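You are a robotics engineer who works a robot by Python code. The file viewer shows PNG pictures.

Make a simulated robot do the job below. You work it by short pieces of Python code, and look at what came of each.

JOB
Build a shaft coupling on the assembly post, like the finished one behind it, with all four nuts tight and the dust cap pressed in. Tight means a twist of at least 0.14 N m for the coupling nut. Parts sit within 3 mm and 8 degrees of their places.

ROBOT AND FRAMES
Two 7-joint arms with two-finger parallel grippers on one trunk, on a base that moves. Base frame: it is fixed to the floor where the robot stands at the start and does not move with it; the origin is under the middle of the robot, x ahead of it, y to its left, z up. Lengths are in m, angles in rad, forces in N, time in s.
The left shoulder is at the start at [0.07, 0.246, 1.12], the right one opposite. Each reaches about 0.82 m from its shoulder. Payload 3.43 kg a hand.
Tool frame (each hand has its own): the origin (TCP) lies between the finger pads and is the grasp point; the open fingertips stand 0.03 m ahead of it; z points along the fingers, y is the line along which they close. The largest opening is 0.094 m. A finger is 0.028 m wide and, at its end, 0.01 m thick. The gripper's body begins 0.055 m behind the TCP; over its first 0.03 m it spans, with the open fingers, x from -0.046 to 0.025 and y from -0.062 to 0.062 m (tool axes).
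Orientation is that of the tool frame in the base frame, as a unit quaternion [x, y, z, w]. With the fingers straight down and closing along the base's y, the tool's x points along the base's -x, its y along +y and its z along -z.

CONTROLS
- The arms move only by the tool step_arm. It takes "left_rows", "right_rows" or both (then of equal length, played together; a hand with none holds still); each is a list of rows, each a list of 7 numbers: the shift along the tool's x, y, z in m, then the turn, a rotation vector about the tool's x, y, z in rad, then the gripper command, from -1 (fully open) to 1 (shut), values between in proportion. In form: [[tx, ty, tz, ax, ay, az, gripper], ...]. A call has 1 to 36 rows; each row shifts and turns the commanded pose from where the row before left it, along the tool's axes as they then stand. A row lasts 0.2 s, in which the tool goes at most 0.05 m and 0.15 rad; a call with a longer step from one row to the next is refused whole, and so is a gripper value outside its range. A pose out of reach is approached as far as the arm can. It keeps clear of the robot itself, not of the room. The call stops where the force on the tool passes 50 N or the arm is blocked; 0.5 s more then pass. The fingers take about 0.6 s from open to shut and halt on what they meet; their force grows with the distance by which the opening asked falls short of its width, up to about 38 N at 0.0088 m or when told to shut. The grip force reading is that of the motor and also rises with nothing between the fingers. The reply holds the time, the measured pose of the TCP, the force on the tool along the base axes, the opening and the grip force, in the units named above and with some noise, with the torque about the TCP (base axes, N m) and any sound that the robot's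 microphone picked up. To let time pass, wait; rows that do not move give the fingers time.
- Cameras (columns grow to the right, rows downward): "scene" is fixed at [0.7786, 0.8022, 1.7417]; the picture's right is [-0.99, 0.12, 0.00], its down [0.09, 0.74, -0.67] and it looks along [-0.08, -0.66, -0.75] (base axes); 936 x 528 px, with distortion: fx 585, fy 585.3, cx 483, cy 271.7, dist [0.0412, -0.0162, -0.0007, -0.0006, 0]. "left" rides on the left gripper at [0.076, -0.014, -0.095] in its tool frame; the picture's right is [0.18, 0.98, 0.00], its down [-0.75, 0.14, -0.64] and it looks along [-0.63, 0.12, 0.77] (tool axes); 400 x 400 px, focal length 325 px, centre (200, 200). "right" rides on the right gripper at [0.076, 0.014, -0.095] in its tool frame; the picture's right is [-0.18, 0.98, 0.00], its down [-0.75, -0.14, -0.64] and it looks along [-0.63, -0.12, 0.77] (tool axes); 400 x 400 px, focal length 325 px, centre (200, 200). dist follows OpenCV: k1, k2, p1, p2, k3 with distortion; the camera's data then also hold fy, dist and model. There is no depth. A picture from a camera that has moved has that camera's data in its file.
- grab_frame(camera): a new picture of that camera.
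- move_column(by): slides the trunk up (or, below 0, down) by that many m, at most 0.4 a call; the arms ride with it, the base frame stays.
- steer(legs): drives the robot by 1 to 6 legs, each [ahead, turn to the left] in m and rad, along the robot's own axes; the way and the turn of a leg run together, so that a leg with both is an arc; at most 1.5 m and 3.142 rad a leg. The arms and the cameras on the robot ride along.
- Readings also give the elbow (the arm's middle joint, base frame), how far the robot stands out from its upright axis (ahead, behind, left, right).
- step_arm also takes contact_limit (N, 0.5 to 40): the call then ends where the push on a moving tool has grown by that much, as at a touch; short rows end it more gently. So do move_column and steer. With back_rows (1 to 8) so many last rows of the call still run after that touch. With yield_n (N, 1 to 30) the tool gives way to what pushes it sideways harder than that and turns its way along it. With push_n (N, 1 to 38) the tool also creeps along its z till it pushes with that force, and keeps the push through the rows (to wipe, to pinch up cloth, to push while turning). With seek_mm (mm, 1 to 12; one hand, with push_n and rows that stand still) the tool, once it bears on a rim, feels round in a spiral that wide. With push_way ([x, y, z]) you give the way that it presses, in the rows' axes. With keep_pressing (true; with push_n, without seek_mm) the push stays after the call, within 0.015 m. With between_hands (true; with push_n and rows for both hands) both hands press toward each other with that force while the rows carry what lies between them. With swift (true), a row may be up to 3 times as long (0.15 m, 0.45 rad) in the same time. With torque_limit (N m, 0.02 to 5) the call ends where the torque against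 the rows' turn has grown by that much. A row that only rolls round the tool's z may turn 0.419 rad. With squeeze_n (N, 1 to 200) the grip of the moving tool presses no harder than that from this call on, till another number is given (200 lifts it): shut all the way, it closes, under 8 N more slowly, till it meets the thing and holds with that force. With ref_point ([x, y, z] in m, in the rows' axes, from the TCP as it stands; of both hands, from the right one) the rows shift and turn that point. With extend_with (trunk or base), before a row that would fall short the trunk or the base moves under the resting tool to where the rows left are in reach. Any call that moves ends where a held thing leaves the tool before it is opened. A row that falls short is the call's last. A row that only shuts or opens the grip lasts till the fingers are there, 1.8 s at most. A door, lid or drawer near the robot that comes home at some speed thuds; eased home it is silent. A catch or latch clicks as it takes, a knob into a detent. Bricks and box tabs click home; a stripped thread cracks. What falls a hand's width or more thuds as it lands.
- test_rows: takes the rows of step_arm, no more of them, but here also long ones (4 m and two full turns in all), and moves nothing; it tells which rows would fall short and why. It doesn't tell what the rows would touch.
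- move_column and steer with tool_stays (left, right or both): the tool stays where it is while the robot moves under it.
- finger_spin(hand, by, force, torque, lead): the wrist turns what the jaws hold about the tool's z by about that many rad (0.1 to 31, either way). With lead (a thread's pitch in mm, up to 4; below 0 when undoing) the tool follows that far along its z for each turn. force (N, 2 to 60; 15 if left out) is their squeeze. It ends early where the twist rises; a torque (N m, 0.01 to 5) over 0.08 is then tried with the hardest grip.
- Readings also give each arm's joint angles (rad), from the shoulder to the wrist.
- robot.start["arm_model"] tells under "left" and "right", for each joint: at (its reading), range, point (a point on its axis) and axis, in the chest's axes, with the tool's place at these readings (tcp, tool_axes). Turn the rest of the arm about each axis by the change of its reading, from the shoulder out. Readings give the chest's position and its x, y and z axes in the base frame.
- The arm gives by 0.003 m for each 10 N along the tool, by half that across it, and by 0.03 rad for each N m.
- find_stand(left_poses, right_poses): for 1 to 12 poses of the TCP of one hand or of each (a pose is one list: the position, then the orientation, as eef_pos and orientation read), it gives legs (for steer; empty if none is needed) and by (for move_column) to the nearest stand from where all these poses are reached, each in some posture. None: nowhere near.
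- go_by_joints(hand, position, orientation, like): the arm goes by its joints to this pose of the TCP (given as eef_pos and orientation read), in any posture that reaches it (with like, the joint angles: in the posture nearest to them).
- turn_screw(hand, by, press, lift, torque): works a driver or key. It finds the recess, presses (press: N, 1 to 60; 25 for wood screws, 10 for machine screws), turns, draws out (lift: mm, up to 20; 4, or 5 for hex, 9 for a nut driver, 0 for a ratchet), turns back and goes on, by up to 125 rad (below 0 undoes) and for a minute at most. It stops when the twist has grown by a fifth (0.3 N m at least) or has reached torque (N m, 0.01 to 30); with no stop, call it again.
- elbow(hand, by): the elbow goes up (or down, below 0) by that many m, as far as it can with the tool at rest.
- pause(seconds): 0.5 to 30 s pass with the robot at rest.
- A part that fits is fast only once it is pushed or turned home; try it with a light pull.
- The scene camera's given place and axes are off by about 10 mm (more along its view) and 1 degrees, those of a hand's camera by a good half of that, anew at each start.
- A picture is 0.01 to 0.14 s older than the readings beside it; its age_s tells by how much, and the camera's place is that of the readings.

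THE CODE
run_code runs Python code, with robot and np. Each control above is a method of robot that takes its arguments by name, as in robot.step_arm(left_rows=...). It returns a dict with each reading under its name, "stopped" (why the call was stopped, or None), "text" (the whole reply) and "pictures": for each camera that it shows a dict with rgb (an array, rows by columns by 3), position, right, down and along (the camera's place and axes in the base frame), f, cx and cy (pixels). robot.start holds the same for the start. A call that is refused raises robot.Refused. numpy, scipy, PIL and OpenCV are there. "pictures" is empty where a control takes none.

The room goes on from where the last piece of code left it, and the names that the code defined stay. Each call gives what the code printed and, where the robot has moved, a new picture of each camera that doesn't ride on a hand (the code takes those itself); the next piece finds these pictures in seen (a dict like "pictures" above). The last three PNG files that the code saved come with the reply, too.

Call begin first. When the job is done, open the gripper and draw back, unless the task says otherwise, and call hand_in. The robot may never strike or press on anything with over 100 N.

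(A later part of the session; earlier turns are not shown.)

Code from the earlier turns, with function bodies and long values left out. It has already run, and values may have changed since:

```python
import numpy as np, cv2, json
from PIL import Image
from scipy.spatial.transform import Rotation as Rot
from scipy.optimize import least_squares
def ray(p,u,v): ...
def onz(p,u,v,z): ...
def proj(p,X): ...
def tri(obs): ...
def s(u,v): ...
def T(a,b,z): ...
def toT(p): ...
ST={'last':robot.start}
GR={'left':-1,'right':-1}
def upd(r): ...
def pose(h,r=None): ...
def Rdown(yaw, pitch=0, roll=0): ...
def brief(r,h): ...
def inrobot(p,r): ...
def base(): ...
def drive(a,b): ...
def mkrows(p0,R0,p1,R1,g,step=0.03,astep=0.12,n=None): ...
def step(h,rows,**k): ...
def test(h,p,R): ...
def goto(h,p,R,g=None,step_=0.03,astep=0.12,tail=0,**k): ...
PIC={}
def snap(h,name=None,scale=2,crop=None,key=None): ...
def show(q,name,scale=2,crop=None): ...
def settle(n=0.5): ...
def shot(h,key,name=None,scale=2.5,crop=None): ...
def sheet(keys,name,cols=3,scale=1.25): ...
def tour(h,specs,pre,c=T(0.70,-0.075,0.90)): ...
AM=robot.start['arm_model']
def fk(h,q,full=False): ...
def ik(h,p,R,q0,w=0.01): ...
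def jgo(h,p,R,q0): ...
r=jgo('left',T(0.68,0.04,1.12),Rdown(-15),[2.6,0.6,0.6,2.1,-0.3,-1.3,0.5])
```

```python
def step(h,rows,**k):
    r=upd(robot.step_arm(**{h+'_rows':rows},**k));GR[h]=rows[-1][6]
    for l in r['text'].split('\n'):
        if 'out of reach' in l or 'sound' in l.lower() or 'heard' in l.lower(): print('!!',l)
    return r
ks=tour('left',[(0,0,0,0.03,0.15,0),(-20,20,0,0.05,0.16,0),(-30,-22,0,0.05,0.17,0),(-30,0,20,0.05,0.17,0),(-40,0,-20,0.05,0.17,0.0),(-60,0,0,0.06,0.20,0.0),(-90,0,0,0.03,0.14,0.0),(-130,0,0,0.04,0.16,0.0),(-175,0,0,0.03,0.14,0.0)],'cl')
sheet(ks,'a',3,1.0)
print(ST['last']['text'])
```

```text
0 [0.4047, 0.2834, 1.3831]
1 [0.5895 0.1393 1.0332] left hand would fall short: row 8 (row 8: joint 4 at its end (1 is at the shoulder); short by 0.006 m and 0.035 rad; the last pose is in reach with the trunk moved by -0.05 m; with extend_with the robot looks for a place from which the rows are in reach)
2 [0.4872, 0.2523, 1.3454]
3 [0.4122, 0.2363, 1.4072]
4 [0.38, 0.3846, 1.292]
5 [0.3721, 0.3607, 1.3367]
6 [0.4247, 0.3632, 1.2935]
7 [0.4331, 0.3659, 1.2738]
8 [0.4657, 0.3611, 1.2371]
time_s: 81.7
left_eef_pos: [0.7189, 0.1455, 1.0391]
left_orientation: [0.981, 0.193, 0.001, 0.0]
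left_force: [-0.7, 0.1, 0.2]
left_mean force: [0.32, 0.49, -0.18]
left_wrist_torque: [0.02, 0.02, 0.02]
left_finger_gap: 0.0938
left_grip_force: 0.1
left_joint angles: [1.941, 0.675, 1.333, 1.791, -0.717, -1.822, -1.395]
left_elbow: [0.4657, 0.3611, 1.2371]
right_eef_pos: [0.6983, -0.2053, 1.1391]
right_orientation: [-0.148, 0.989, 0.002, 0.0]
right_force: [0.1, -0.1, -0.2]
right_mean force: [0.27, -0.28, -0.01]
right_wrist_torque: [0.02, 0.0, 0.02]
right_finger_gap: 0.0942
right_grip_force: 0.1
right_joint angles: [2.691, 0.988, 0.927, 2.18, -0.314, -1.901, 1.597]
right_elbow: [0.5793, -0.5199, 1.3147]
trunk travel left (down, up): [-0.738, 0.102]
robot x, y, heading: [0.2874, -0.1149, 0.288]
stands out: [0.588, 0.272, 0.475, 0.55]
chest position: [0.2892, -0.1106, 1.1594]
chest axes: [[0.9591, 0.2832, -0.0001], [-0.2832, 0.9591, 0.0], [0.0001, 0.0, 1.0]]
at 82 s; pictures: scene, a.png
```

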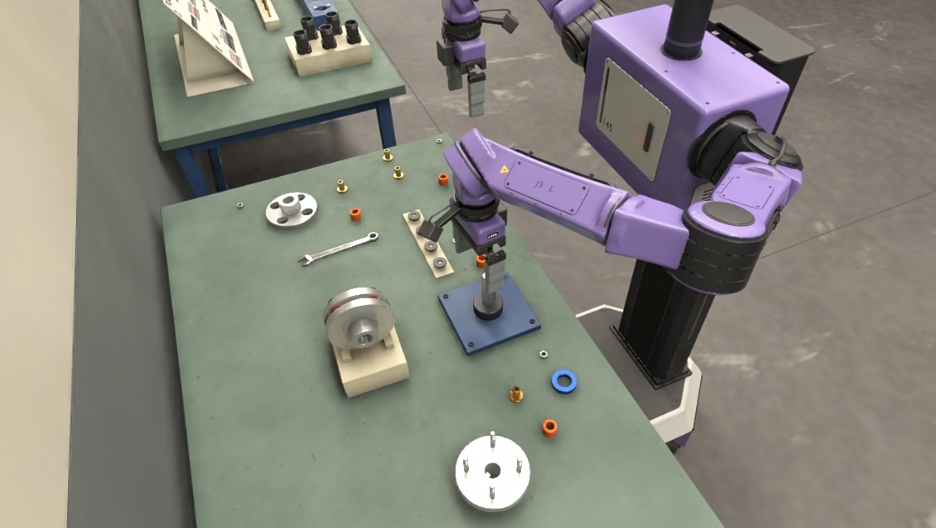

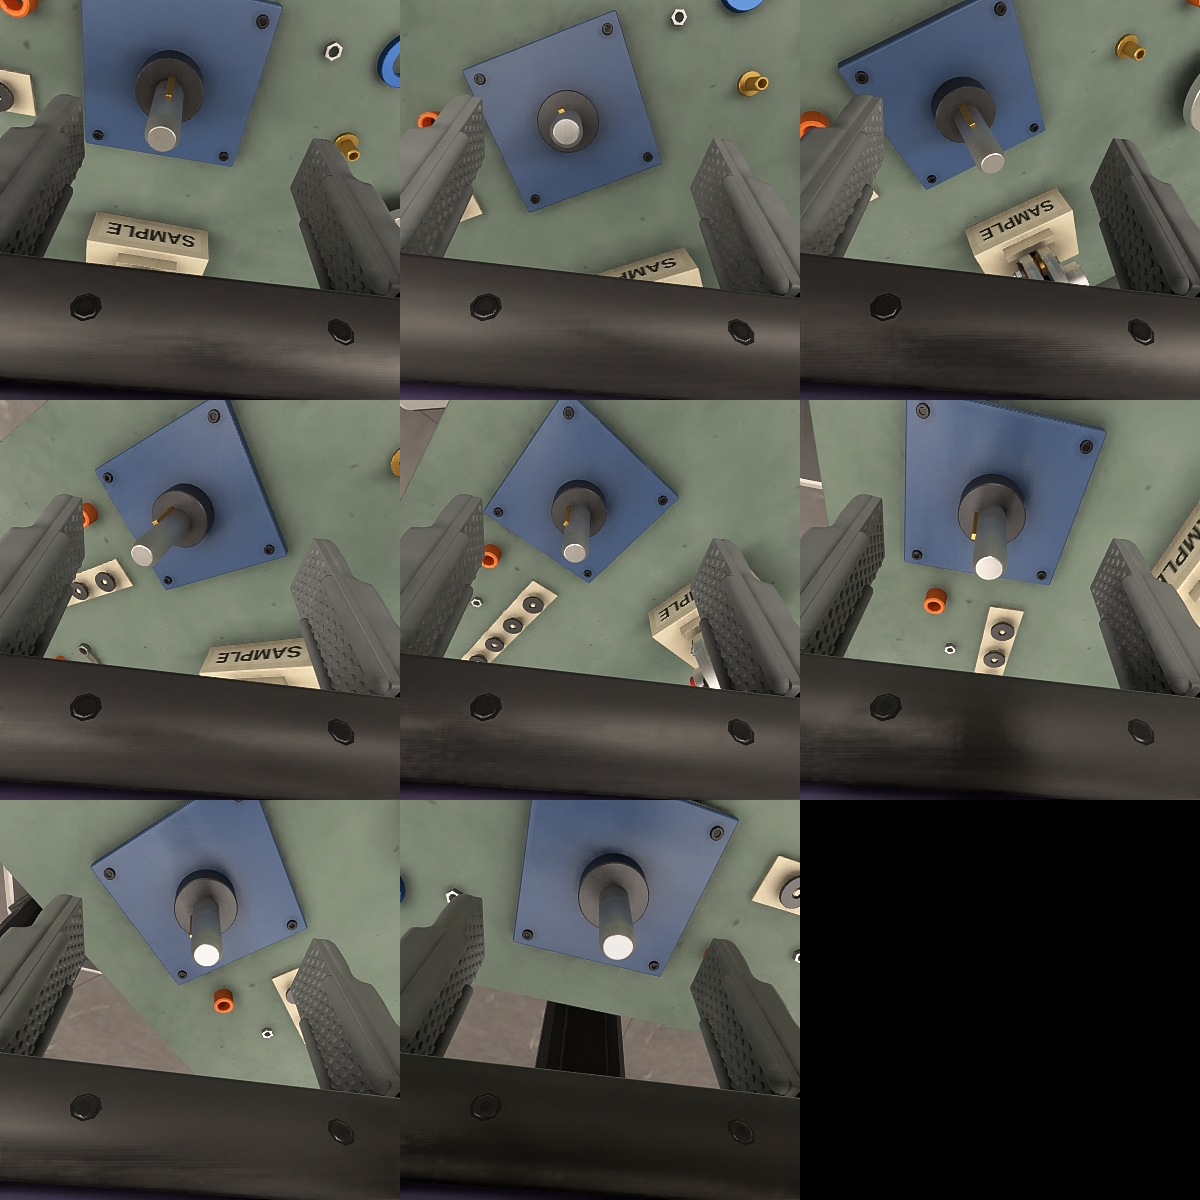

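```python
from scipy import ndimage as ndi
def camR(q):
    M=np.stack([q['right'],q['down'],q['along']],1);U,_,Vt=np.linalg.svd(M);return U@Vt
CAL={'left':np.zeros(6),'right':np.zeros(6)}
def cor(q,h,x=None):
    x=CAL[h] if x is None else x
    M=camR(q);M2=M@Rot.from_rotvec(x[3:6]).as_matrix()
    o=dict(q);o['position']=np.array(q['position'])+M@x[:3];o['right'],o['down'],o['along']=M2[:,0],M2[:,1],M2[:,2]
    if len(x)>6:o['f']=q['f']*(1+x[6])
    return o
def blob(q,u,v,kind,rad):
    im=q['rgb'].astype(float)
    x0,y0=int(round(u)),int(round(v))
    if x0<7 or y0<7 or x0>392 or y0>392: return None
    xs,ys=max(0,x0-rad),max(0,y0-rad)
    w=im[ys:y0+rad+1,xs:x0+rad+1]
    if kind=='bolt':
        br=(w[...,2]-w[...,0])/(w.sum(2)+1)
        blue=np.percentile(br,70)
        if blue<0.1: return None
        m=(br<blue*0.5)&(w[...,1]-w[...,0]<8)&(w[...,1]<110)
        m=ndi.binary_fill_holes(m)
    lab,n=ndi.label(m)
    best=None
    for i in range(1,n+1):
        yy,xx=np.nonzero(lab==i)
        if len(yy)<25 or len(yy)>260: continue
        if xx.min()==0 or yy.min()==0 or xx.max()==m.shape[1]-1 or yy.max()==m.shape[0]-1: continue
        c=np.array([xx.mean()+xs,yy.mean()+ys]);d=np.hypot(*(c-[u,v]))
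        if best is None or d<best[0]: best=(d,c)
    return None if best is None else best[1]
c0=PIC['cl2']
B=[onz(c0,u-400,v,0.874) for u,v in [(479,79),(607,29),(648,157),(535,199)]]
print([toT(b) for b in B])
keys={'left':[k for k in PIC if k.startswith('cl')],'right':[k for k in PIC if k[:2] in('cr','ct')]}
def detect():
    obs=[]
    for h in keys:
        for k in keys[h]:
            q=cor(PIC[k],h)
            for j,b in enumerate(B):
                u,v=proj(q,b)[0];c=blob(q,u,v,'bolt',22)
                if c is not None: obs.append((h,k,j,c))
    return obs
obs=detect();print(len(obs))
def res(x):
    o=[]
    for h,k,j,c in obs:
        q=cor(PIC[k],h,x[:6] if h=='left' else x[6:12]);o.append(proj(q,x[12+3*j:15+3*j])[0]-0.5-c)
    return np.concatenate(o)
for it in range(2):
    s_=least_squares(res,np.r_[CAL['left'],CAL['right'],np.ravel(B)],loss='soft_l1',x_scale=0.01)
    CAL['left'],CAL['right']=s_.x[:6],s_.x[6:12];B=list(s_.x[12:].reshape(-1,3));e=res(s_.x).reshape(-1,2)
    print(CAL,[toT(b) for b in B],np.sqrt((e**2).mean()))
    if it==0: obs=detect()
for o,ee in zip(obs,e): print(o[1],o[2],ee.round(1),end=' | ')
print(np.sqrt(np.diag(np.linalg.inv(s_.jac.T@s_.jac)))*0.5)
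```

```text
[array([ 0.6367, -0.1562,  0.874 ]), array([ 0.6376, -0.0336,  0.874 ]), array([ 0.7598, -0.0338,  0.874 ]), array([ 0.7591, -0.156 ,  0.874 ])]
39
{'left': array([0.0004, 0.0013, 0.0107, 0.0031, 0.0055, 0.0105]), 'right': array([ 0.0036, -0.0115,  0.0153, -0.0081, -0.0095,  0.0057])} [array([ 0.6418, -0.1521,  0.8652]), array([ 0.6438, -0.0304,  0.8654]), array([ 0.7654, -0.0323,  0.8654]), array([ 0.7632, -0.154 ,  0.8653])] 0.7858654634158762
{'left': array([-0.0026,  0.0017,  0.0083,  0.0012,  0.0127,  0.0116]), 'right': array([ 0.0015, -0.0097,  0.0136, -0.0035, -0.0043,  0.0045])} [array([ 0.6418, -0.154 ,  0.8642]), array([ 0.6434, -0.0311,  0.8653]), array([ 0.7659, -0.0326,  0.8652]), array([ 0.7637, -0.1549,  0.8658])] 0.7710923207767503
cl0 1 [0.3 0.1] | cl0 2 [-0.1  0.6] | cl0 3 [-0.6  0.8] | cl2 2 [0.2 0.5] | cl2 3 [0.3 0.1] | cl3 0 [0.7 0.2] | cl3 1 [0.5 0.6] | cl3 2 [-0.   0.5] | cl3 3 [0.8 0.6] | cl4 0 [0.9 0.1] | cl4 2 [ 0.9 -0. ] | cl4 3 [0.  0.2] | cl5 0 [-0.4 -0.5] | cl5 1 [ 0.3 -1. ] | cl5 2 [-0.3 -1. ] | cl5 3 [-0.2 -0.6] | cl6 0 [-2.  -0.4] | cl6 2 [-1.3 -1.1] | cl6 3 [-1.6 -0.3] | cl7 0 [ 0.1 -0.2] | cl8 0 [-0.3  0.2] | cr0 0 [0.3 0.3] | cr0 2 [0.6 0.6] | cr0 3 [0.6 0.2] | cr1 2 [0.6 0.2] | cr1 3 [ 0.5 -0.2] | cr2 2 [-0.4 -0.3] | cr2 3 [-0.4 -0.2] | cr3 2 [ 2.4 -0.2] | ct0 2 [-0.7  0.1] | ct0 3 [-0.6  0.3] | ct1 1 [ 0.6 -1.2] | ct1 3 [-0.2 -0.8] | ct2 2 [-0.4 -0.8] | ct2 3 [-0.1 -1.4] | ct3 0 [-1.  -0.3] | ct3 3 [ 0.9 -0.2] | ct5 0 [-0.5  1.7] | ct5 1 [-0.7  2.5] | ct5 2 [-0.2  1.7] | [0.0017 0.0017 0.0028 0.0043 0.0056 0.0059 0.0016 0.0018 0.0025 0.0047 0.0053 0.0068 0.0007 0.001  0.0007 0.0007 0.0006 0.001  0.0007 0.0007 0.0008 0.001
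 0.0009 0.0007]
at 82 s; pictures: none, as the robot has not moved
```

```python
def tile(ims,name,cols):
    h=max(i.shape[0] for i in ims);w=max(i.shape[1] for i in ims)
    ims=[np.pad(i,((0,h-i.shape[0]),(0,w-i.shape[1]),(0,0))) for i in ims]
    while len(ims)%cols: ims.append(np.zeros_like(ims[0]))
    Image.fromarray(np.vstack([np.hstack(ims[i:i+cols]) for i in range(0,len(ims),cols)])).save(name+'.png')
def zoom(q,box,sc,grid=10,pts=None,gain=1):
    x0,y0,x1,y1=[int(b) for b in box]
    im=np.array(Image.fromarray(np.clip(q['rgb']*float(gain),0,255).astype(np.uint8)).crop((x0,y0,x1,y1)).resize((int((x1-x0)*sc),int((y1-y0)*sc)),Image.BICUBIC)).copy()
    if grid:
        for x in range(int(np.ceil(x0/grid))*grid,x1,grid):
            X=int((x-x0)*sc);cv2.line(im,(X,0),(X,8),(255,255,0),1);cv2.putText(im,str(x),(X+2,20),0,0.4,(255,255,0),1)
        for y in range(int(np.ceil(y0/grid))*grid,y1,grid):
            Y=int((y-y0)*sc);cv2.line(im,(0,Y),(8,Y),(255,255,0),1);cv2.putText(im,str(y),(10,Y+4),0,0.4,(255,255,0),1)
    if pts is not None:
        for col,pp in zip([(255,0,0),(0,255,255),(255,0,255),(0,255,0),(255,255,0),(0,0,255)]*9,pts):
            for u,v in np.atleast_2d(pp): cv2.circle(im,(int(round((u-x0)*sc*4-2)),int(round((v-y0)*sc*4-2))),5,col,-1,cv2.LINE_AA,2)
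    return im
tile([zoom(PIC['h1'],(40,85,110,175),7,gain=1.5),zoom(PIC['h1'],(275,125,345,215),7,gain=1.5),zoom(PIC['s3'],(45,145,115,235),7,gain=1.5),zoom(PIC['s3'],(295,100,365,190),7,gain=1.5)],'a',2)
```

```text
at 82 s; pictures: a.png
```

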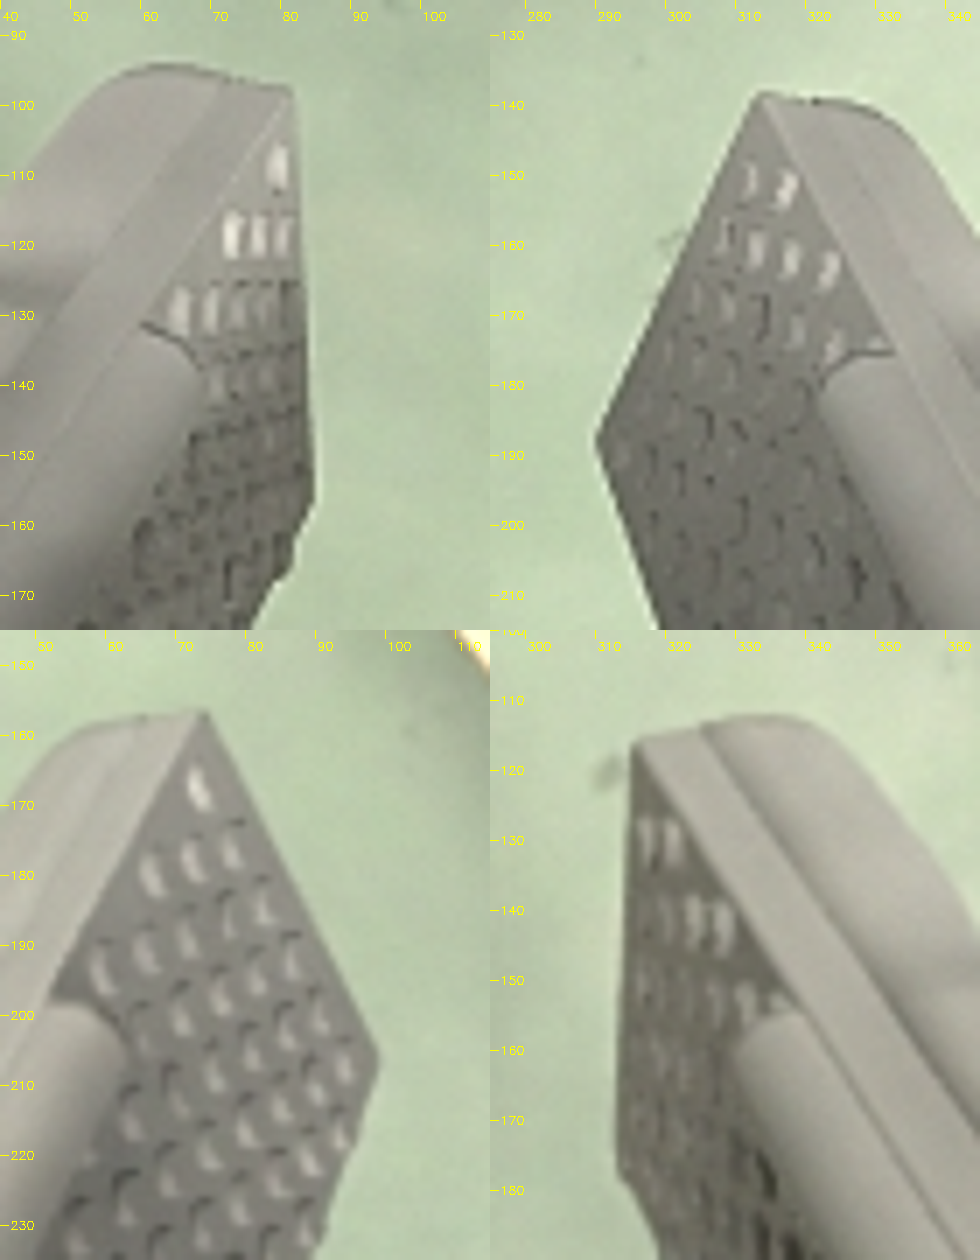

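```python
# nominal mounts from the readings
MN={}
for h in keys:
    ts=[];Rs=[]
    for k in keys[h]:
        p,R=PIC[k]['tcp'];ts.append(R.T@(PIC[k]['position']-p));Rs.append(R.T@camR(PIC[k]))
    MN[h]=(np.mean(ts,0),Rot.from_matrix(Rs).mean().as_matrix());print(MN[h],np.std(ts,0))
def toolcam(h):
    t,M=MN[h];return dict(position=t,right=M[:,0],down=M[:,1],along=M[:,2],f=325.2,cx=200.,cy=200.)
FT={'left':[(81.8,97.5),(85.0,156.5),(313.3,138.2),(289.8,187.8)],'right':[(74.3,156.3),(99.2,206.5),(315.3,116.3),(313.0,177.5)]}
def bolt(q,u,v,rad):
    im=cv2.GaussianBlur(q['rgb'].astype(float),(0,0),0.6)
    if min(u,v)<rad or max(u,v)>400-rad: return None
    for it in range(6):
        yy,xx=np.mgrid[0:400,0:400]+0.5;d=np.hypot(xx-u,yy-v)
        ring=(d>rad)&(d<rad+1.5);bl=im[...,2]-im[...,0]
        bg=np.median(bl[ring])
        w=np.clip((0.75*bg-bl)/(0.5*bg),0,1)*(d<rad)
        if bg<15 or w.sum()<15: return None
        u,v=(w*xx).sum()/w.sum(),(w*yy).sum()/w.sum()
    if np.percentile(bl[ring],5)<0.4*bg: return None
    return np.array([u,v])
def samp(im,P_): return ndi.map_coordinates(im,[P_[...,1]-0.5,P_[...,0]-0.5],order=1,mode='nearest')
def circ(c,r,n=48,Rm=np.eye(3),a0=0,a1=2*np.pi):
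    t=np.linspace(a0,a1,n,endpoint=(a1-a0<6.28));return np.array(c)+(np.stack([r*np.cos(t),r*np.sin(t),0*t],1))@Rm.T
def edges(q,pts,cen,rng=4,sign=0,chan=None):
    # strongest edge along the outward normal of a projected curve
    uv=proj(q,pts);tg=np.gradient(uv,axis=0);nr=np.stack([tg[:,1],-tg[:,0]],1);nr/=np.linalg.norm(nr,axis=1)[:,None]
    nr*=np.sign(((uv-proj(q,cen))*nr).sum(1))[:,None]
    s=np.arange(-rng,rng+.01,0.25);PP=uv[:,None]+s[None,:,None]*nr[:,None]
    im=q['rgb'].astype(float)
    ch=[im[...,i] for i in range(3)] if chan is None else [chan(im)]
    g=np.stack([samp(c,PP+0.6*nr[:,None])-samp(c,PP-0.6*nr[:,None]) for c in ch],-1)
    g=np.linalg.norm(g,axis=-1) if sign==0 else sign*g.mean(-1)
    g=ndi.gaussian_filter1d(g,1.5,axis=1)
    i=g.argmax(1);return uv+s[i][:,None]*nr,nr,g.max(1)*(i>0)*(i<len(s)-1)
PT=T(0.7035,-0.093,0.96)
man={'cl0':(162,136),'cl2':(166,131),'cl3':(192,162),'cl4':(141,155),'cl5':(174,152),'cl6':(188,168),'cl7':(206,155),'cl8':(218,146)}
print(tri([(cor(PIC[k],'left'),*man[k]) for k in man]))
PT=tri([(cor(PIC[k],'left'),*man[k]) for k in man])[0]
def topdisc(q):
    c=PT.copy();r=0.0085
    for rng in (4,2.5,1.5):
        e,nr,g=edges(q,circ(c,r),c,rng,sign=-1)
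        f=lambda x:((proj(q,circ([x[0],x[1],c[2]],x[2]))-e)*nr).sum(1)*(g>3)
        x=least_squares(f,[c[0],c[1],r],loss='cauchy',f_scale=0.5,x_scale=0.001).x;c[:2]=x[:2];r=x[2]
    return proj(q,c)[0],r,c
obs=[];ims=[]
for h in keys:
    for k in keys[h]:
        q=cor(PIC[k],h)
        for j,b in enumerate(B):
            u,v=proj(q,b)[0];rad=325*0.0075/((b-q['position'])@q['along'])
            c=bolt(q,u,v,rad)
            if c is not None: obs.append((h,k,j,c))
        c,r_,cc=topdisc(q);obs.append((h,k,4,c));ims.append(zoom(q,(c[0]-25,c[1]-25,c[0]+25,c[1]+25),5,0,[proj(q,circ(cc,r_,16))]));print(k,round(r_,4),end=' ')
print(len(obs));tile(ims,'a',5)
```

```text
(array([ 0.0757, -0.0154, -0.0946]), array([[ 0.184 , -0.7537, -0.631 ],
       [ 0.9829,  0.141 ,  0.1182],
       [-0.0001, -0.6419,  0.7667]])) [0.0014 0.0009 0.0005]
(array([ 0.0759,  0.0144, -0.0937]), array([[-0.1843, -0.7536, -0.6309],
       [ 0.9829, -0.1415, -0.1181],
       [-0.0003, -0.6419,  0.7668]])) [0.0008 0.0014 0.0007]
(array([0.6991, 0.1164, 0.9554]), [0.0004, 0.0004, 0.0006, 0.0018, 0.0007, 0.0006, 0.0019, 0.0027])
cl0 0.0091 cl2 0.0088 cl3 0.0092 cl4 0.0089 cl5 0.0091 cl6 0.0087 cl7 0.0089 cl8 0.0089 cr0 0.0092 cr1 0.0092 cr2 0.009 cr3 0.0086 cr4 0.0086 cr5 0.0086 ct0 0.0092 ct1 0.0094 ct2 0.0088 ct3 0.0092 ct5 0.0092 72
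at 82 s; pictures: a.png
```

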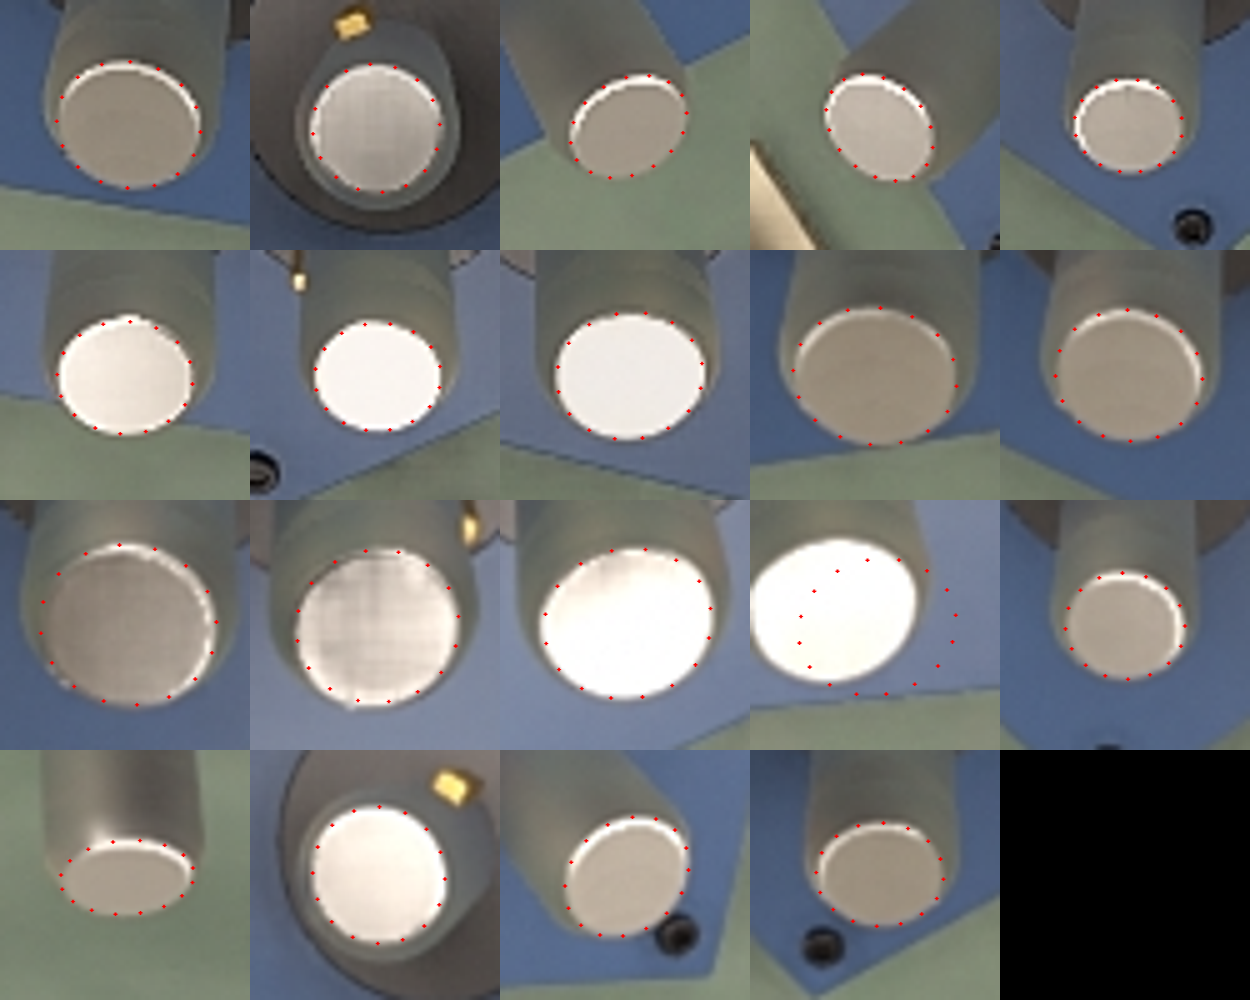

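```python
obs=[o for o in obs if not (o[1]=='cr5' and o[2]==4)]
for h in keys:
    for k in keys[h]:
        p,R=PIC[k]['tcp'];print(k,toT(PIC[k]['position']-(p+R@MN[h][0])),Rot.from_matrix(camR(PIC[k])@(R@MN[h][1]).T).as_rotvec())
def fromtcp(q,h):
    p,R=q['tcp'];t,M=MN[h];o=dict(q);M=R@M;o['position']=p+R@t;o['right'],o['down'],o['along']=M[:,0],M[:,1],M[:,2];return o
for mode in (0,1):
    Q={k:(fromtcp(PIC[k],h) if mode else PIC[k]) for h in keys for k in keys[h]}
    def res(x):
        o=[];C={k:cor(Q[k],h,x[:6] if h=='left' else x[6:12]) for h in keys for k in keys[h]}
        for h,k,j,c in obs: o.append(proj(C[k],x[12+3*j:15+3*j])[0]-c)
        return np.concatenate(o)
    s_=least_squares(res,np.r_[CAL['left'],CAL['right'],np.ravel(B[:4]),PT],loss='soft_l1',x_scale=0.01)
    e=res(s_.x).reshape(-1,2);print(mode,s_.x[:12],[toT(b) for b in s_.x[12:].reshape(-1,3)],np.sqrt((e**2).mean()))
```

```text
cl0 [-0.0021  0.0001 -0.0001] [0.0033 0.0003 0.0009]
cl2 [-0.0005 -0.0001  0.0012] [-0.0006  0.0011 -0.0003]
cl3 [-0.0019 -0.0001 -0.0004] [-0.001   0.0003 -0.0013]
cl4 [ 0.0006 -0.0015  0.0004] [-0.0005  0.001   0.0023]
cl5 [ 0.0003 -0.0012 -0.0005] [-0.0028 -0.0012  0.0004]
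cl6 [ 0.0011 -0.0019  0.0005] [ 0.0027  0.0013 -0.0018]
cl7 [-0.0005 -0.0003 -0.    ] [ 0.     -0.0001  0.0014]
cl8 [ 0.0009 -0.0015 -0.0009] [-0.0006 -0.0002 -0.0016]
cr0 [-0.0007 -0.0008  0.0003] [-0.0001 -0.0012  0.0012]
cr1 [ 0.001   0.0007 -0.0011] [ 0.0002 -0.0009 -0.0008]
cr2 [-0.0014  0.0009 -0.0006] [-0.001   0.0015 -0.0012]
cr3 [0.0002 0.0007 0.0007] [-0.0002 -0.0015  0.0004]
cr4 [ 0.0003  0.0023 -0.    ] [-0.     -0.0003  0.0003]
cr5 [0.0011 0.0025 0.0012] [0.0003 0.0013 0.0018]
ct0 [-0.0019  0.0006 -0.0005] [-0.0004  0.0021 -0.0003]
ct1 [-0.0005  0.0014 -0.0006] [ 0.0009 -0.0001 -0.0001]
ct2 [-0.0006  0.0019  0.0007] [0.001  0.     0.0023]
ct3 [-0.0001 -0.0003  0.0006] [-0.0009  0.     -0.0031]
ct5 [-0.0013 -0.0001 -0.0006] [ 0.0004  0.0017 -0.0003]
0 [ 0.0018  0.0024  0.0057  0.0009 -0.0012  0.0153  0.0034 -0.0062  0.0089  0.0025 -0.0105  0.0101] [array([ 0.6405, -0.1539,  0.8637]), array([ 0.6431, -0.0294,  0.8644]), array([ 0.767 , -0.032 ,  0.8654]), array([ 0.7649, -0.1566,  0.8641]), array([ 0.7036, -0.0929,  0.9578])] 1.0802956057073392
1 [ 0.0024  0.0016 -0.0003 -0.0089  0.0028  0.0001  0.0009 -0.004   0.0063  0.0047  0.0018 -0.0011] [array([ 0.6418, -0.155 ,  0.8659]), array([ 0.6427, -0.0297,  0.8656]), array([ 0.7683, -0.0302,  0.8649]), array([ 0.7674, -0.1562,  0.8658]), array([ 0.7048, -0.0929,  0.9595])] 0.799481866597054
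at 82 s; pictures: none, as the robot has not moved
```

```python
allk=[(h,k) for h in keys for k in keys[h]]
def camof(h,p,R,x):
    t,M=MN[h];t=t+M@x[:3];M=R@M@Rot.from_rotvec(x[3:6]).as_matrix()
    return dict(position=p+R@t,right=M[:,0],down=M[:,1],along=M[:,2],f=325.2,cx=200.,cy=200.)
def res2(x,useF=1):
    cal={'left':x[:6],'right':x[6:12]};X=x[12:27].reshape(5,3);w,zt,gy=x[27:30];off=x[30:33];d=x[33:].reshape(-1,6)
    C={}
    for (h,k),dd in zip(allk,d):
        p,R=PIC[k]['tcp'];C[k]=camof(h,p+dd[:3]+(off if h=='right' else 0),Rot.from_rotvec(dd[3:]).as_matrix()@R,cal[h])
    o=[(proj(C[k],X[j])[0]-c)/(0.4 if j<4 else 0.6) for h,k,j,c in obs]
    for h in keys:
        g=gy+(0.0469 if h=='left' else 0.0471)
        c=camof(h,np.zeros(3),np.eye(3),cal[h])
        o.append(useF*(proj(c,[[w,-g,zt],[-w,-g,zt],[w,g,zt],[-w,g,zt]])-FT[h]).ravel()/0.6)
    o+= [(d[:,:3]/0.0004).ravel(),(d[:,3:]/0.0012).ravel(),[(zt-0.03)/0.002,gy/0.001,(w-0.014)/0.002],off/0.002]
    return np.concatenate(o)
x0=np.r_[s_.x,0.014,0.03,0,np.zeros(3),np.zeros(6*len(allk))]
for useF in (0,1):
    s2=least_squares(res2,x0,args=(useF,),x_scale=0.002,max_nfev=15)
    x=s2.x;print('cost',s2.cost,len(s2.fun));print(x[:6],x[6:12],[toT(b) for b in x[12:27].reshape(5,3)],x[27:33])
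    print('sd',np.sqrt(np.diag(np.linalg.inv(s2.jac.T@s2.jac)))[:33])
    print(s2.fun[2*len(obs):2*len(obs)+16]);print(x[33:].reshape(-1,6).std(0))
```

```text
cost 41.27561016248836 278
[ 0.0022  0.002   0.0023 -0.0049  0.0035 -0.0012] [ 0.0006 -0.0041  0.0078  0.005   0.0033 -0.0006] [array([ 0.6423, -0.1547,  0.8656]), array([ 0.6429, -0.03  ,  0.8655]), array([ 0.7674, -0.0306,  0.8657]), array([ 0.767 , -0.1554,  0.8654]), array([ 0.7047, -0.0928,  0.9589])] [ 0.014   0.03   -0.     -0.     -0.     -0.0005]
sd [0.0008 0.001  0.0023 0.0022 0.0036 0.0044 0.0007 0.001  0.0021 0.0022 0.0035 0.0043 0.0006 0.0008 0.0009 0.0006 0.0005 0.0009 0.0006 0.0006 0.0009 0.0008
 0.0008 0.001  0.0003 0.0003 0.001  0.002  0.002  0.001  0.0003 0.0003 0.0011]
[ 0. -0.  0. -0. -0. -0. -0. -0.  0. -0.  0. -0. -0. -0. -0. -0.]
[0.0005 0.0003 0.0002 0.0006 0.0007 0.0004]
cost 49.12704074478337 278
[ 0.0021  0.0019  0.0045 -0.0037  0.0041 -0.0018] [ 0.001  -0.0052  0.0096  0.0038  0.003  -0.0025] [array([ 0.6429, -0.1542,  0.8658]), array([ 0.6433, -0.0304,  0.8658]), array([ 0.7669, -0.0309,  0.8661]), array([ 0.7667, -0.1548,  0.8659]), array([ 0.7048, -0.0927,  0.9586])] [ 0.0137  0.0289  0.0004  0.0002 -0.     -0.0001]
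sd [0.0003 0.0008 0.0018 0.002  0.0016 0.0017 0.0003 0.0007 0.0017 0.0019 0.0015 0.0016 0.0004 0.0007 0.0008 0.0005 0.0003 0.0008 0.0005 0.0005 0.0008 0.0007
 0.0005 0.0008 0.0002 0.0003 0.0008 0.0002 0.0009 0.0005 0.0003 0.0003 0.0005]
[ 0.9805 -0.2399 -0.092   0.4002 -0.3743 -0.2328 -0.4911  0.9939 -0.4983  0.2045  0.5263  0.8358  0.9367  0.4058  0.072  -2.261 ]
[0.0005 0.0003 0.0002 0.0006 0.0007 0.0004]
at 82 s; pictures: none, as the robot has not moved
```

```python
CAL={'left':x[:6].copy(),'right':x[6:12].copy()};B=list(x[12:24].reshape(4,3));PT=x[24:27].copy()
def cam(q,h):
    o=camof(h,*q['tcp'],CAL[h]);o['rgb']=q['rgb'];o['tcp']=q['tcp'];o['h']=h;return o
def shot(h,key=None,name=None,scale=2.5,crop=None,wait=0.5):
    if wait: settle(wait)
    q=cam(snap(h,name,scale,crop),h)
    if key: PIC[key]=q
    return q
out=[]
for i in range(10):
    r=step('right',[[0,0,0.004*(-1)**i,0,0,0,-1]])
    q=shot('left',wait=0)
    c=bolt(q,*proj(q,B[0])[0],9)
    out.append(np.r_[r['left_eef_pos'],r['left_orientation'],c,proj(q,B[0])[0]-c,r['time_s']])
print(np.array(out),np.std(out,0))
```

```text
Traceback (most recent call last):
  File "code24", line 15, in <module>
    out.append(np.r_[r['left_eef_pos'],r['left_orientation'],c,proj(q,B[0])[0]-c,r['time_s']])
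                                                               ~~~~~~~~~~~~~~~^~
TypeError: unsupported operand type(s) for -: 'float' and 'NoneType'
at 83 s; pictures: scene
```

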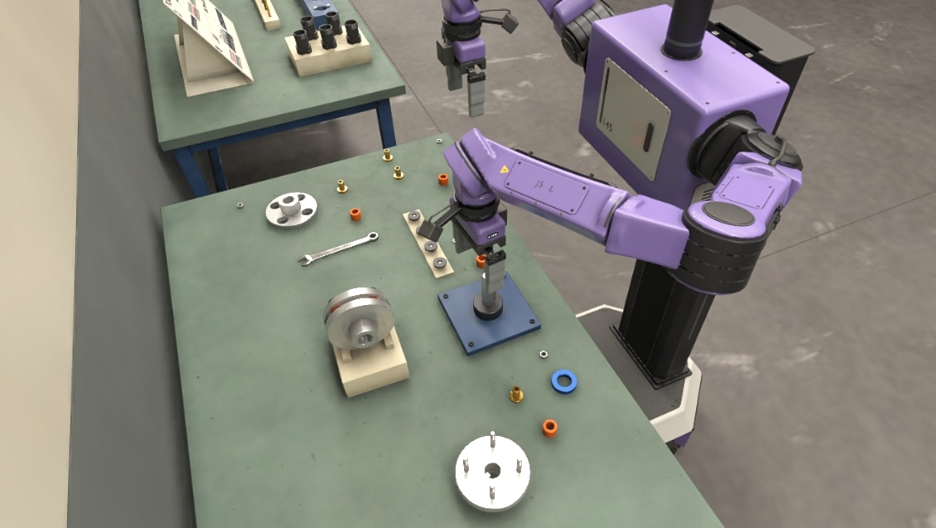

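```python
out=[]
for i in range(10):
    r=step('right',[[0,0,0.004*(-1)**i,0,0,0,-1]])
    q=shot('left',wait=0)
    c,r_,cc=topdisc(q)
    out.append(np.r_[r['left_eef_pos'],r['left_orientation'],c,toT(cc)[:2],r['time_s']])
print(np.array(out),np.std(out,0))
```

```text
[[  0.719    0.1455   1.0391   0.981    0.193    0.001    0.     217.897  147.474    0.7039  -0.0929  83.3   ]
 [  0.7189   0.1455   1.0392   0.981    0.193    0.001    0.     217.9525 147.3881   0.7038  -0.0929  83.8   ]
 [  0.7189   0.1455   1.0392   0.981    0.193    0.001    0.     217.8927 147.3283   0.7039  -0.0928  84.6   ]
 [  0.7189   0.1455   1.0392   0.981    0.193    0.001    0.     217.9799 147.2777   0.7039  -0.0929  85.3   ]
 [  0.719    0.1455   1.0391   0.981    0.193    0.001    0.     217.9374 147.5583   0.7039  -0.0929  85.9   ]
 [  0.7189   0.1455   1.0392   0.981    0.193    0.001    0.     218.0225 147.3858   0.7039  -0.0929  86.5   ]
 [  0.719    0.1455   1.0392   0.981    0.193    0.001    0.     217.8983 147.4546   0.7039  -0.0929  87.1   ]
 [  0.7189   0.1455   1.0392   0.981    0.193    0.001    0.     217.9462 147.3915   0.7038  -0.0929  87.7   ]
 [  0.7189   0.1455   1.0392   0.981    0.193    0.001    0.     217.9338 147.4316   0.7038  -0.0929  88.3   ]
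 [  0.7188   0.1455   1.0392   0.981    0.193    0.001    0.     218.0761 147.2185   0.7039  -0.0929  88.8   ]] [0.0001 0.     0.     0.     0.     0.     0.     0.0558 0.0933 0.     0.     1.7861]
at 89 s; pictures: scene
```

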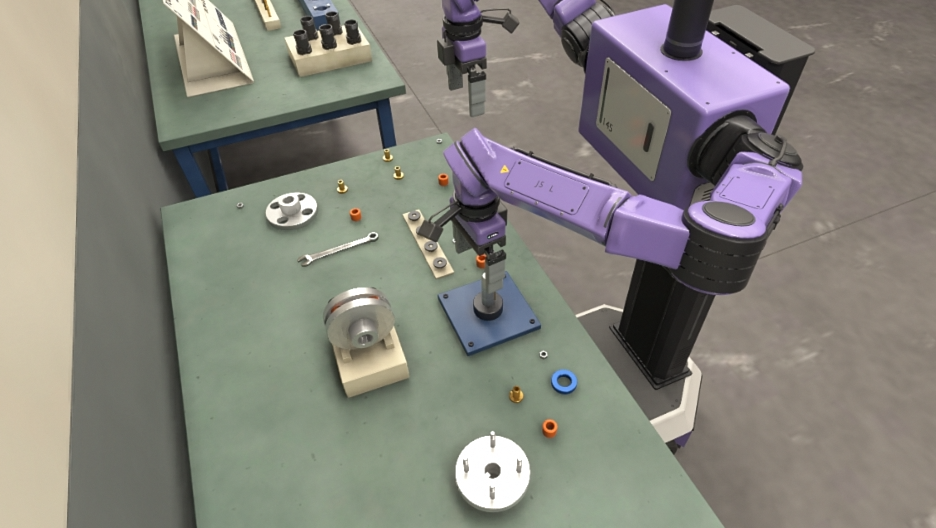

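```python
goto('left',T(0.72,0.05,1.08),Rdown(-100))
for k in ['h1','h2']: PIC[k]=cam(PIC[k],'left')
HL=tri([(PIC['h1'],578/2.5,208/2.5),(PIC['h2'],436/2.5,338/2.5)]);print(HL,toT(HL[0]));HL=HL[0]
def view(h,c,yaw,back,z,key,pit=0):
    R=Rdown(yaw,pit);p=np.array([c[0],c[1],z])+Rdown(yaw)[:,0]*back
    r=goto(h,p,R);return shot(h,key)
view('left',HL,-90,0.02,0.99,'h3');view('left',HL,-150,0.02,0.99,'h4');view('left',HL,-60,0.0,1.0,'h5',-15);view('left',HL,10,0.02,0.99,'h6')
sheet(['h3','h4','h5','h6'],'a',2,1.75);print(ST['last']['text'])
```

```text
(array([0.7352, 0.4417, 0.893 ]), [0.0003, 0.0003]) [0.8326 0.206  0.893 ]
time_s: 103.8
left_eef_pos: [0.7187, 0.4318, 0.9898]
left_orientation: [-0.23, 0.973, 0.003, 0.0]
left_force: [0.3, 0.5, -0.4]
left_mean force: [-0.19, 0.1, 0.01]
left_wrist_torque: [-0.01, 0.02, 0.0]
left_finger_gap: 0.0938
left_grip_force: 0.0
left_joint angles: [2.239, 0.853, 0.611, 1.395, -0.627, -1.51, 0.873]
left_elbow: [0.3934, 0.3945, 1.2655]
right_eef_pos: [0.6982, -0.2062, 1.1401]
right_orientation: [-0.148, 0.989, 0.002, 0.0]
right_force: [0.3, 0.5, 0.1]
right_mean force: [0.35, 0.21, -0.11]
right_wrist_torque: [0.0, 0.02, -0.02]
right_finger_gap: 0.0942
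right_grip_force: 0.0
right_joint angles: [2.697, 0.99, 0.929, 2.18, -0.307, -1.906, 1.599]
right_elbow: [0.5814, -0.5206, 1.3112]
trunk travel left (down, up): [-0.738, 0.102]
robot x, y, heading: [0.2874, -0.1149, 0.288]
stands out: [0.624, 0.272, 0.529, 0.55]
chest position: [0.2891, -0.1108, 1.1583]
chest axes: [[0.9591, 0.2832, -0.0001], [-0.2832, 0.9591, -0.0001], [0.0001, 0.0001, 1.0]]
at 104 s; pictures: scene, a.png
```

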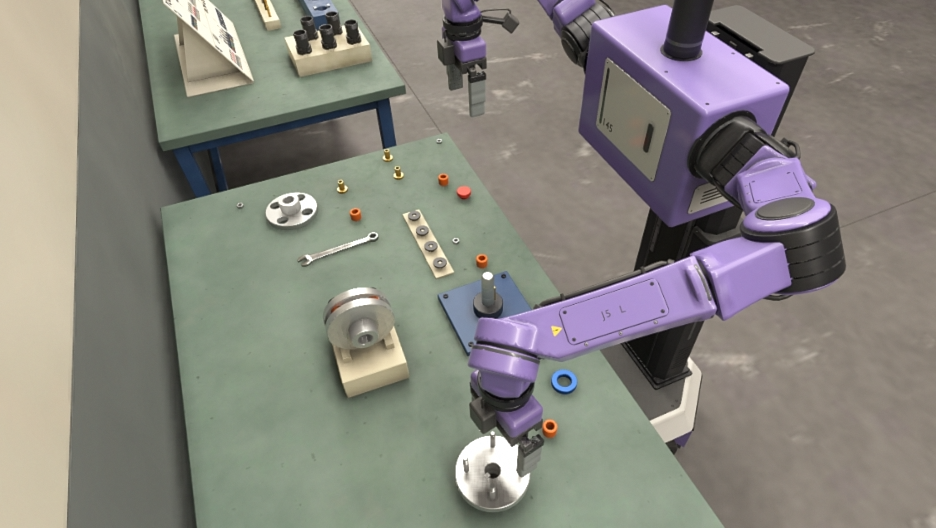

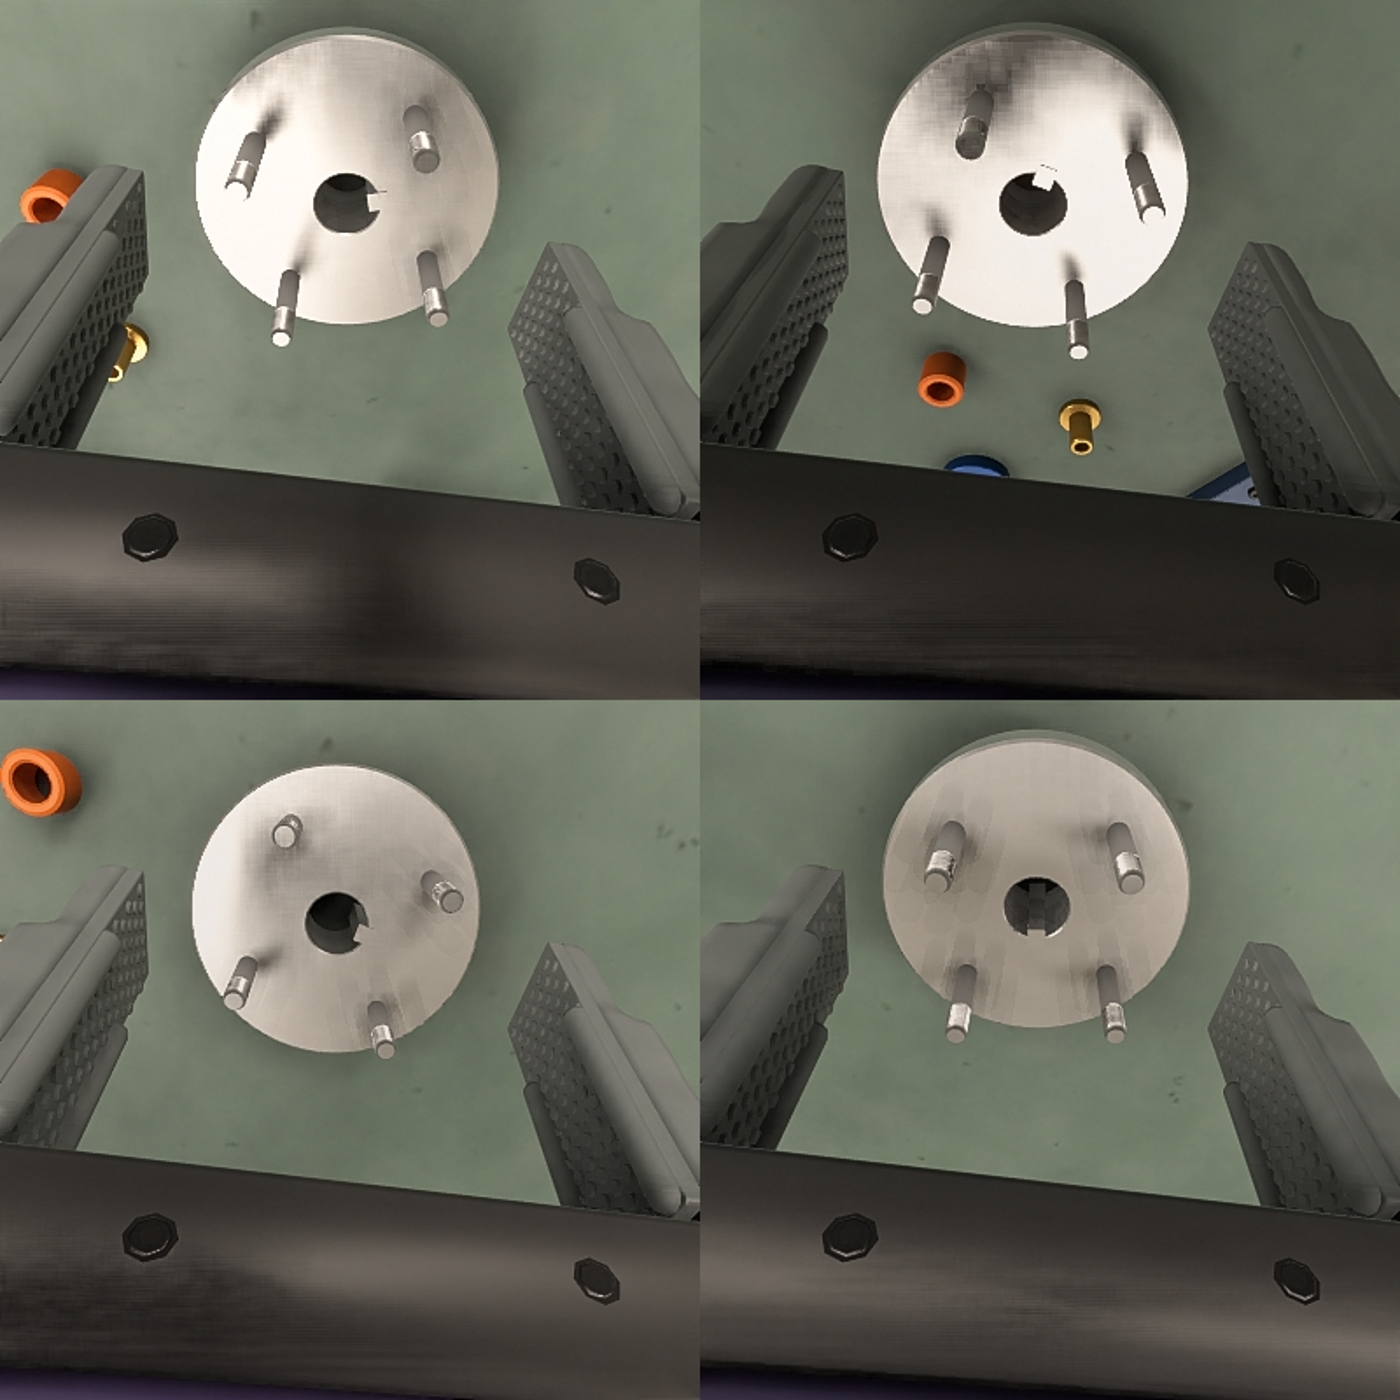

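```python
def fitcirc(qs,c,r,free='xyzr',rngs=(5,3,1.5),sign=0,chan=None,a0=0,a1=2*np.pi,n=48,thr=5,Rm=np.eye(3)):
    x=np.r_[c,r].astype(float);idx=[ 'xyzr'.index(f) for f in free]
    for rng in rngs:
        E=[edges(q,circ(x[:3],x[3],n,Rm,a0,a1),x[:3],rng,sign,chan) for q in qs]
        def f(y):
            z=x.copy();z[idx]=y
            return np.concatenate([((proj(q,circ(z[:3],z[3],n,Rm,a0,a1))-e)*nr).sum(1)*(g>thr) for q,(e,nr,g) in zip(qs,E)])
        s=least_squares(f,x[idx],loss='cauchy',f_scale=0.5,x_scale=0.001);x[idx]=s.x
    return x[:3],x[3],float(np.median(np.abs(s.fun)))
hs=[PIC[k] for k in ['h3','h4','h5','h6']]
f=1.75
bore=tri([(hs[0],346/f,203/f),(hs[1],(1033-700)/f,203/f),(hs[2],335/f,(923-700)/f),(hs[3],(1036-700)/f,(907-700)/f)]);print(bore)
c,r_,e=fitcirc(hs,bore[0],0.0102,sign=1);print('bore',toT(c),r_,e);HL=c
c2,r2,e=fitcirc(hs,c,0.047,sign=-1,rngs=(8,4,2));print('rim',toT(c2),r2,e)
st=[[(426,160),(1152,213),(451,900),(1113,1033)],[(438,319),(1078,351),(385,1050),(956,1034)],[(281,338),(922,305),(234,998),(937,882)],[(236,191),(970,148),(285,832),(1130,881)]]
# try all matchings by projection
g=[onz(hs[3],(u-700)/f,(v-700)/f,0.925) for u,v in [(1113,1033),(956,1034),(937,882),(1130,881)]]
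cand=[[(426,160),(438,319),(281,338),(236,191)],[(1152-700,213),(1078-700,351),(922-700,305),(970-700,148)],[(451,200),(385,350),(234,298),(285,132)],[(413,333),(256,334),(237,182),(430,181)]]
SS=[]
for gg in g:
    o=[]
    for q,cs in zip(hs,cand):
        cs=np.array(cs)/f;i=np.linalg.norm(cs-proj(q,gg),axis=1).argmin();o.append((q,*cs[i]))
    X,e=tri(o);SS.append(X);d=toT(X-c);print(toT(X),e,np.hypot(d[0],d[1]),np.degrees(np.arctan2(d[1],d[0])))
for k in ['cl2','ct2','cr0','cr2','cl6']: PIC[k+'c']=cam(PIC[k],'left' if k[1]=='l' else 'right')
ims=[]
for k in ['cl2','ct2','cr0','cr2','cl6']:
    q=PIC[k+'c'];u,v=proj(q,PT-[0,0,.045])[0];ims.append(zoom(q,(u-45,v-50,u+45,v+40),5))
u,v=proj(hs[2],c)[0];ims.append(zoom(hs[2],(u-45,v-45,u+45,v+45),5))
tile(ims,'a',3)
```

```text
(array([0.7372, 0.4426, 0.8884]), [0.0009, 0.0005, 0.0004, 0.0008])
bore [0.835  0.2065 0.8901] 0.011936667008361521 0.2851436364113763
rim [0.8349 0.206  0.891 ] 0.046995215963449855 0.0
[0.8514 0.2413 0.9282] [0.0009, 0.0006, 0.0008, 0.001] 0.03850776288691481 64.81582665242799
[0.8701 0.1899 0.9292] [0.0009, 0.0006, 0.0003, 0.0003] 0.0388667355952849 -25.359343826040703
[0.8182 0.1715 0.9295] [0.001, 0.0006, 0.0008, 0.0006] 0.038769566502400724 -115.60480132308818
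[0.7993 0.223  0.9288] [0.001, 0.0006, 0.0012, 0.001] 0.03927925983730393 155.21609202674813
at 104 s; pictures: a.png
```

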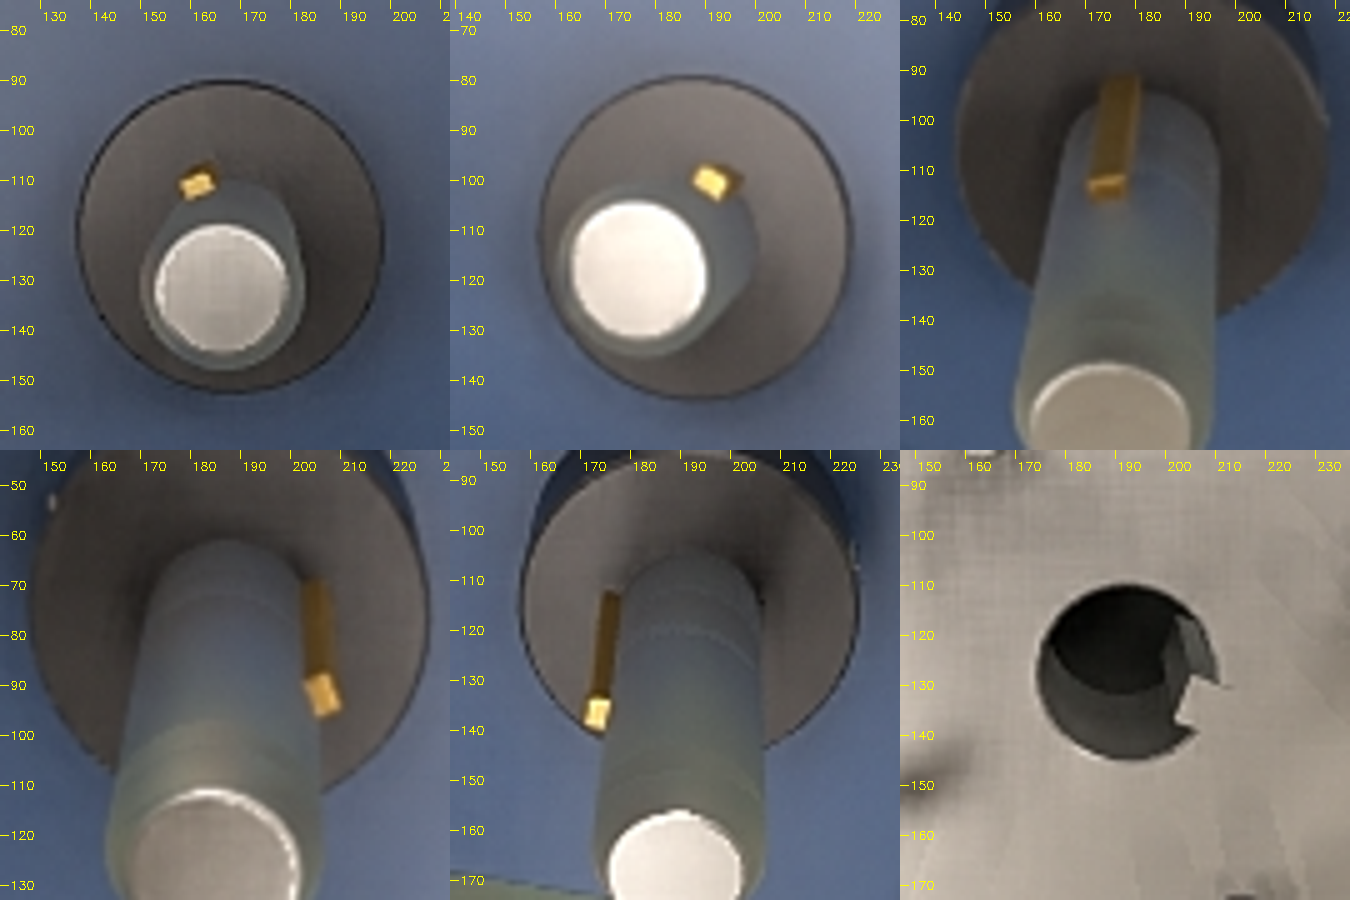

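```python
c2,r2,e=fitcirc(hs,HL,0.055,sign=-1,rngs=(8,4,2));print('rim',toT(c2),r2,e)
ps=[PIC[k+'c'] for k in ['cl2','ct2','cr0','cr2','cl6']]
X,e=tri([(ps[0],161.3,111),(ps[1],192,100.3),(ps[2],174.3,113.5),(ps[3],206.3,92),(ps[4],173.3,136.5)]);d=toT(X-PT);print('key',toT(X),e,np.hypot(*d[:2]),np.degrees(np.arctan2(d[1],d[0])))
c3,r3,e=fitcirc(ps[:2],[PT[0],PT[1],0.883],0.026,rngs=(4,2));print('collar',toT(c3),r3,e)
allp=[cam(PIC[k],h) for h,k in allk]
c3,r3,e=fitcirc(allp,c3,r3,rngs=(3,2,1.5));print('collar',toT(c3),r3,e)
for u,v in [(204,128),(202,137)]:
    d=toT(onz(hs[2],u,v,0.8905)-onz(hs[2],192.3,127.3,0.8905));print(np.hypot(*d[:2]),np.degrees(np.arctan2(d[1],d[0])))
print(toT(B[2]-B[1]),toT(B[3]-B[0]))
tile([zoom(q,(0,0,400,400),1.5,0,[proj(q,circ(c3,r3))]) for q in allp[:2]]+[zoom(q,(0,0,400,400),1.5,0,[proj(q,circ(c2,r2))]) for q in hs[:2]],'a',2)
```

```text
rim [0.8353 0.2066 0.8897] 0.055217706589387947 0.24972006805004368
key [ 0.6924 -0.0925  0.9202] [0.0005, 0.0002, 0.0005, 0.0005, 0.0004] 0.012338798233086042 179.40487623910542
collar [ 0.7042 -0.0924  0.8974] 0.026850828011187985 0.19845386207291893
collar [ 0.7047 -0.0927  0.89  ] 0.027514731176795895 0.0
0.00792396313081153 36.667639615179596
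0.009389364599726035 -4.944145899718294
[ 0.1236 -0.0005  0.0004] [ 0.1238 -0.0005  0.0001]
at 104 s; pictures: a.png
```

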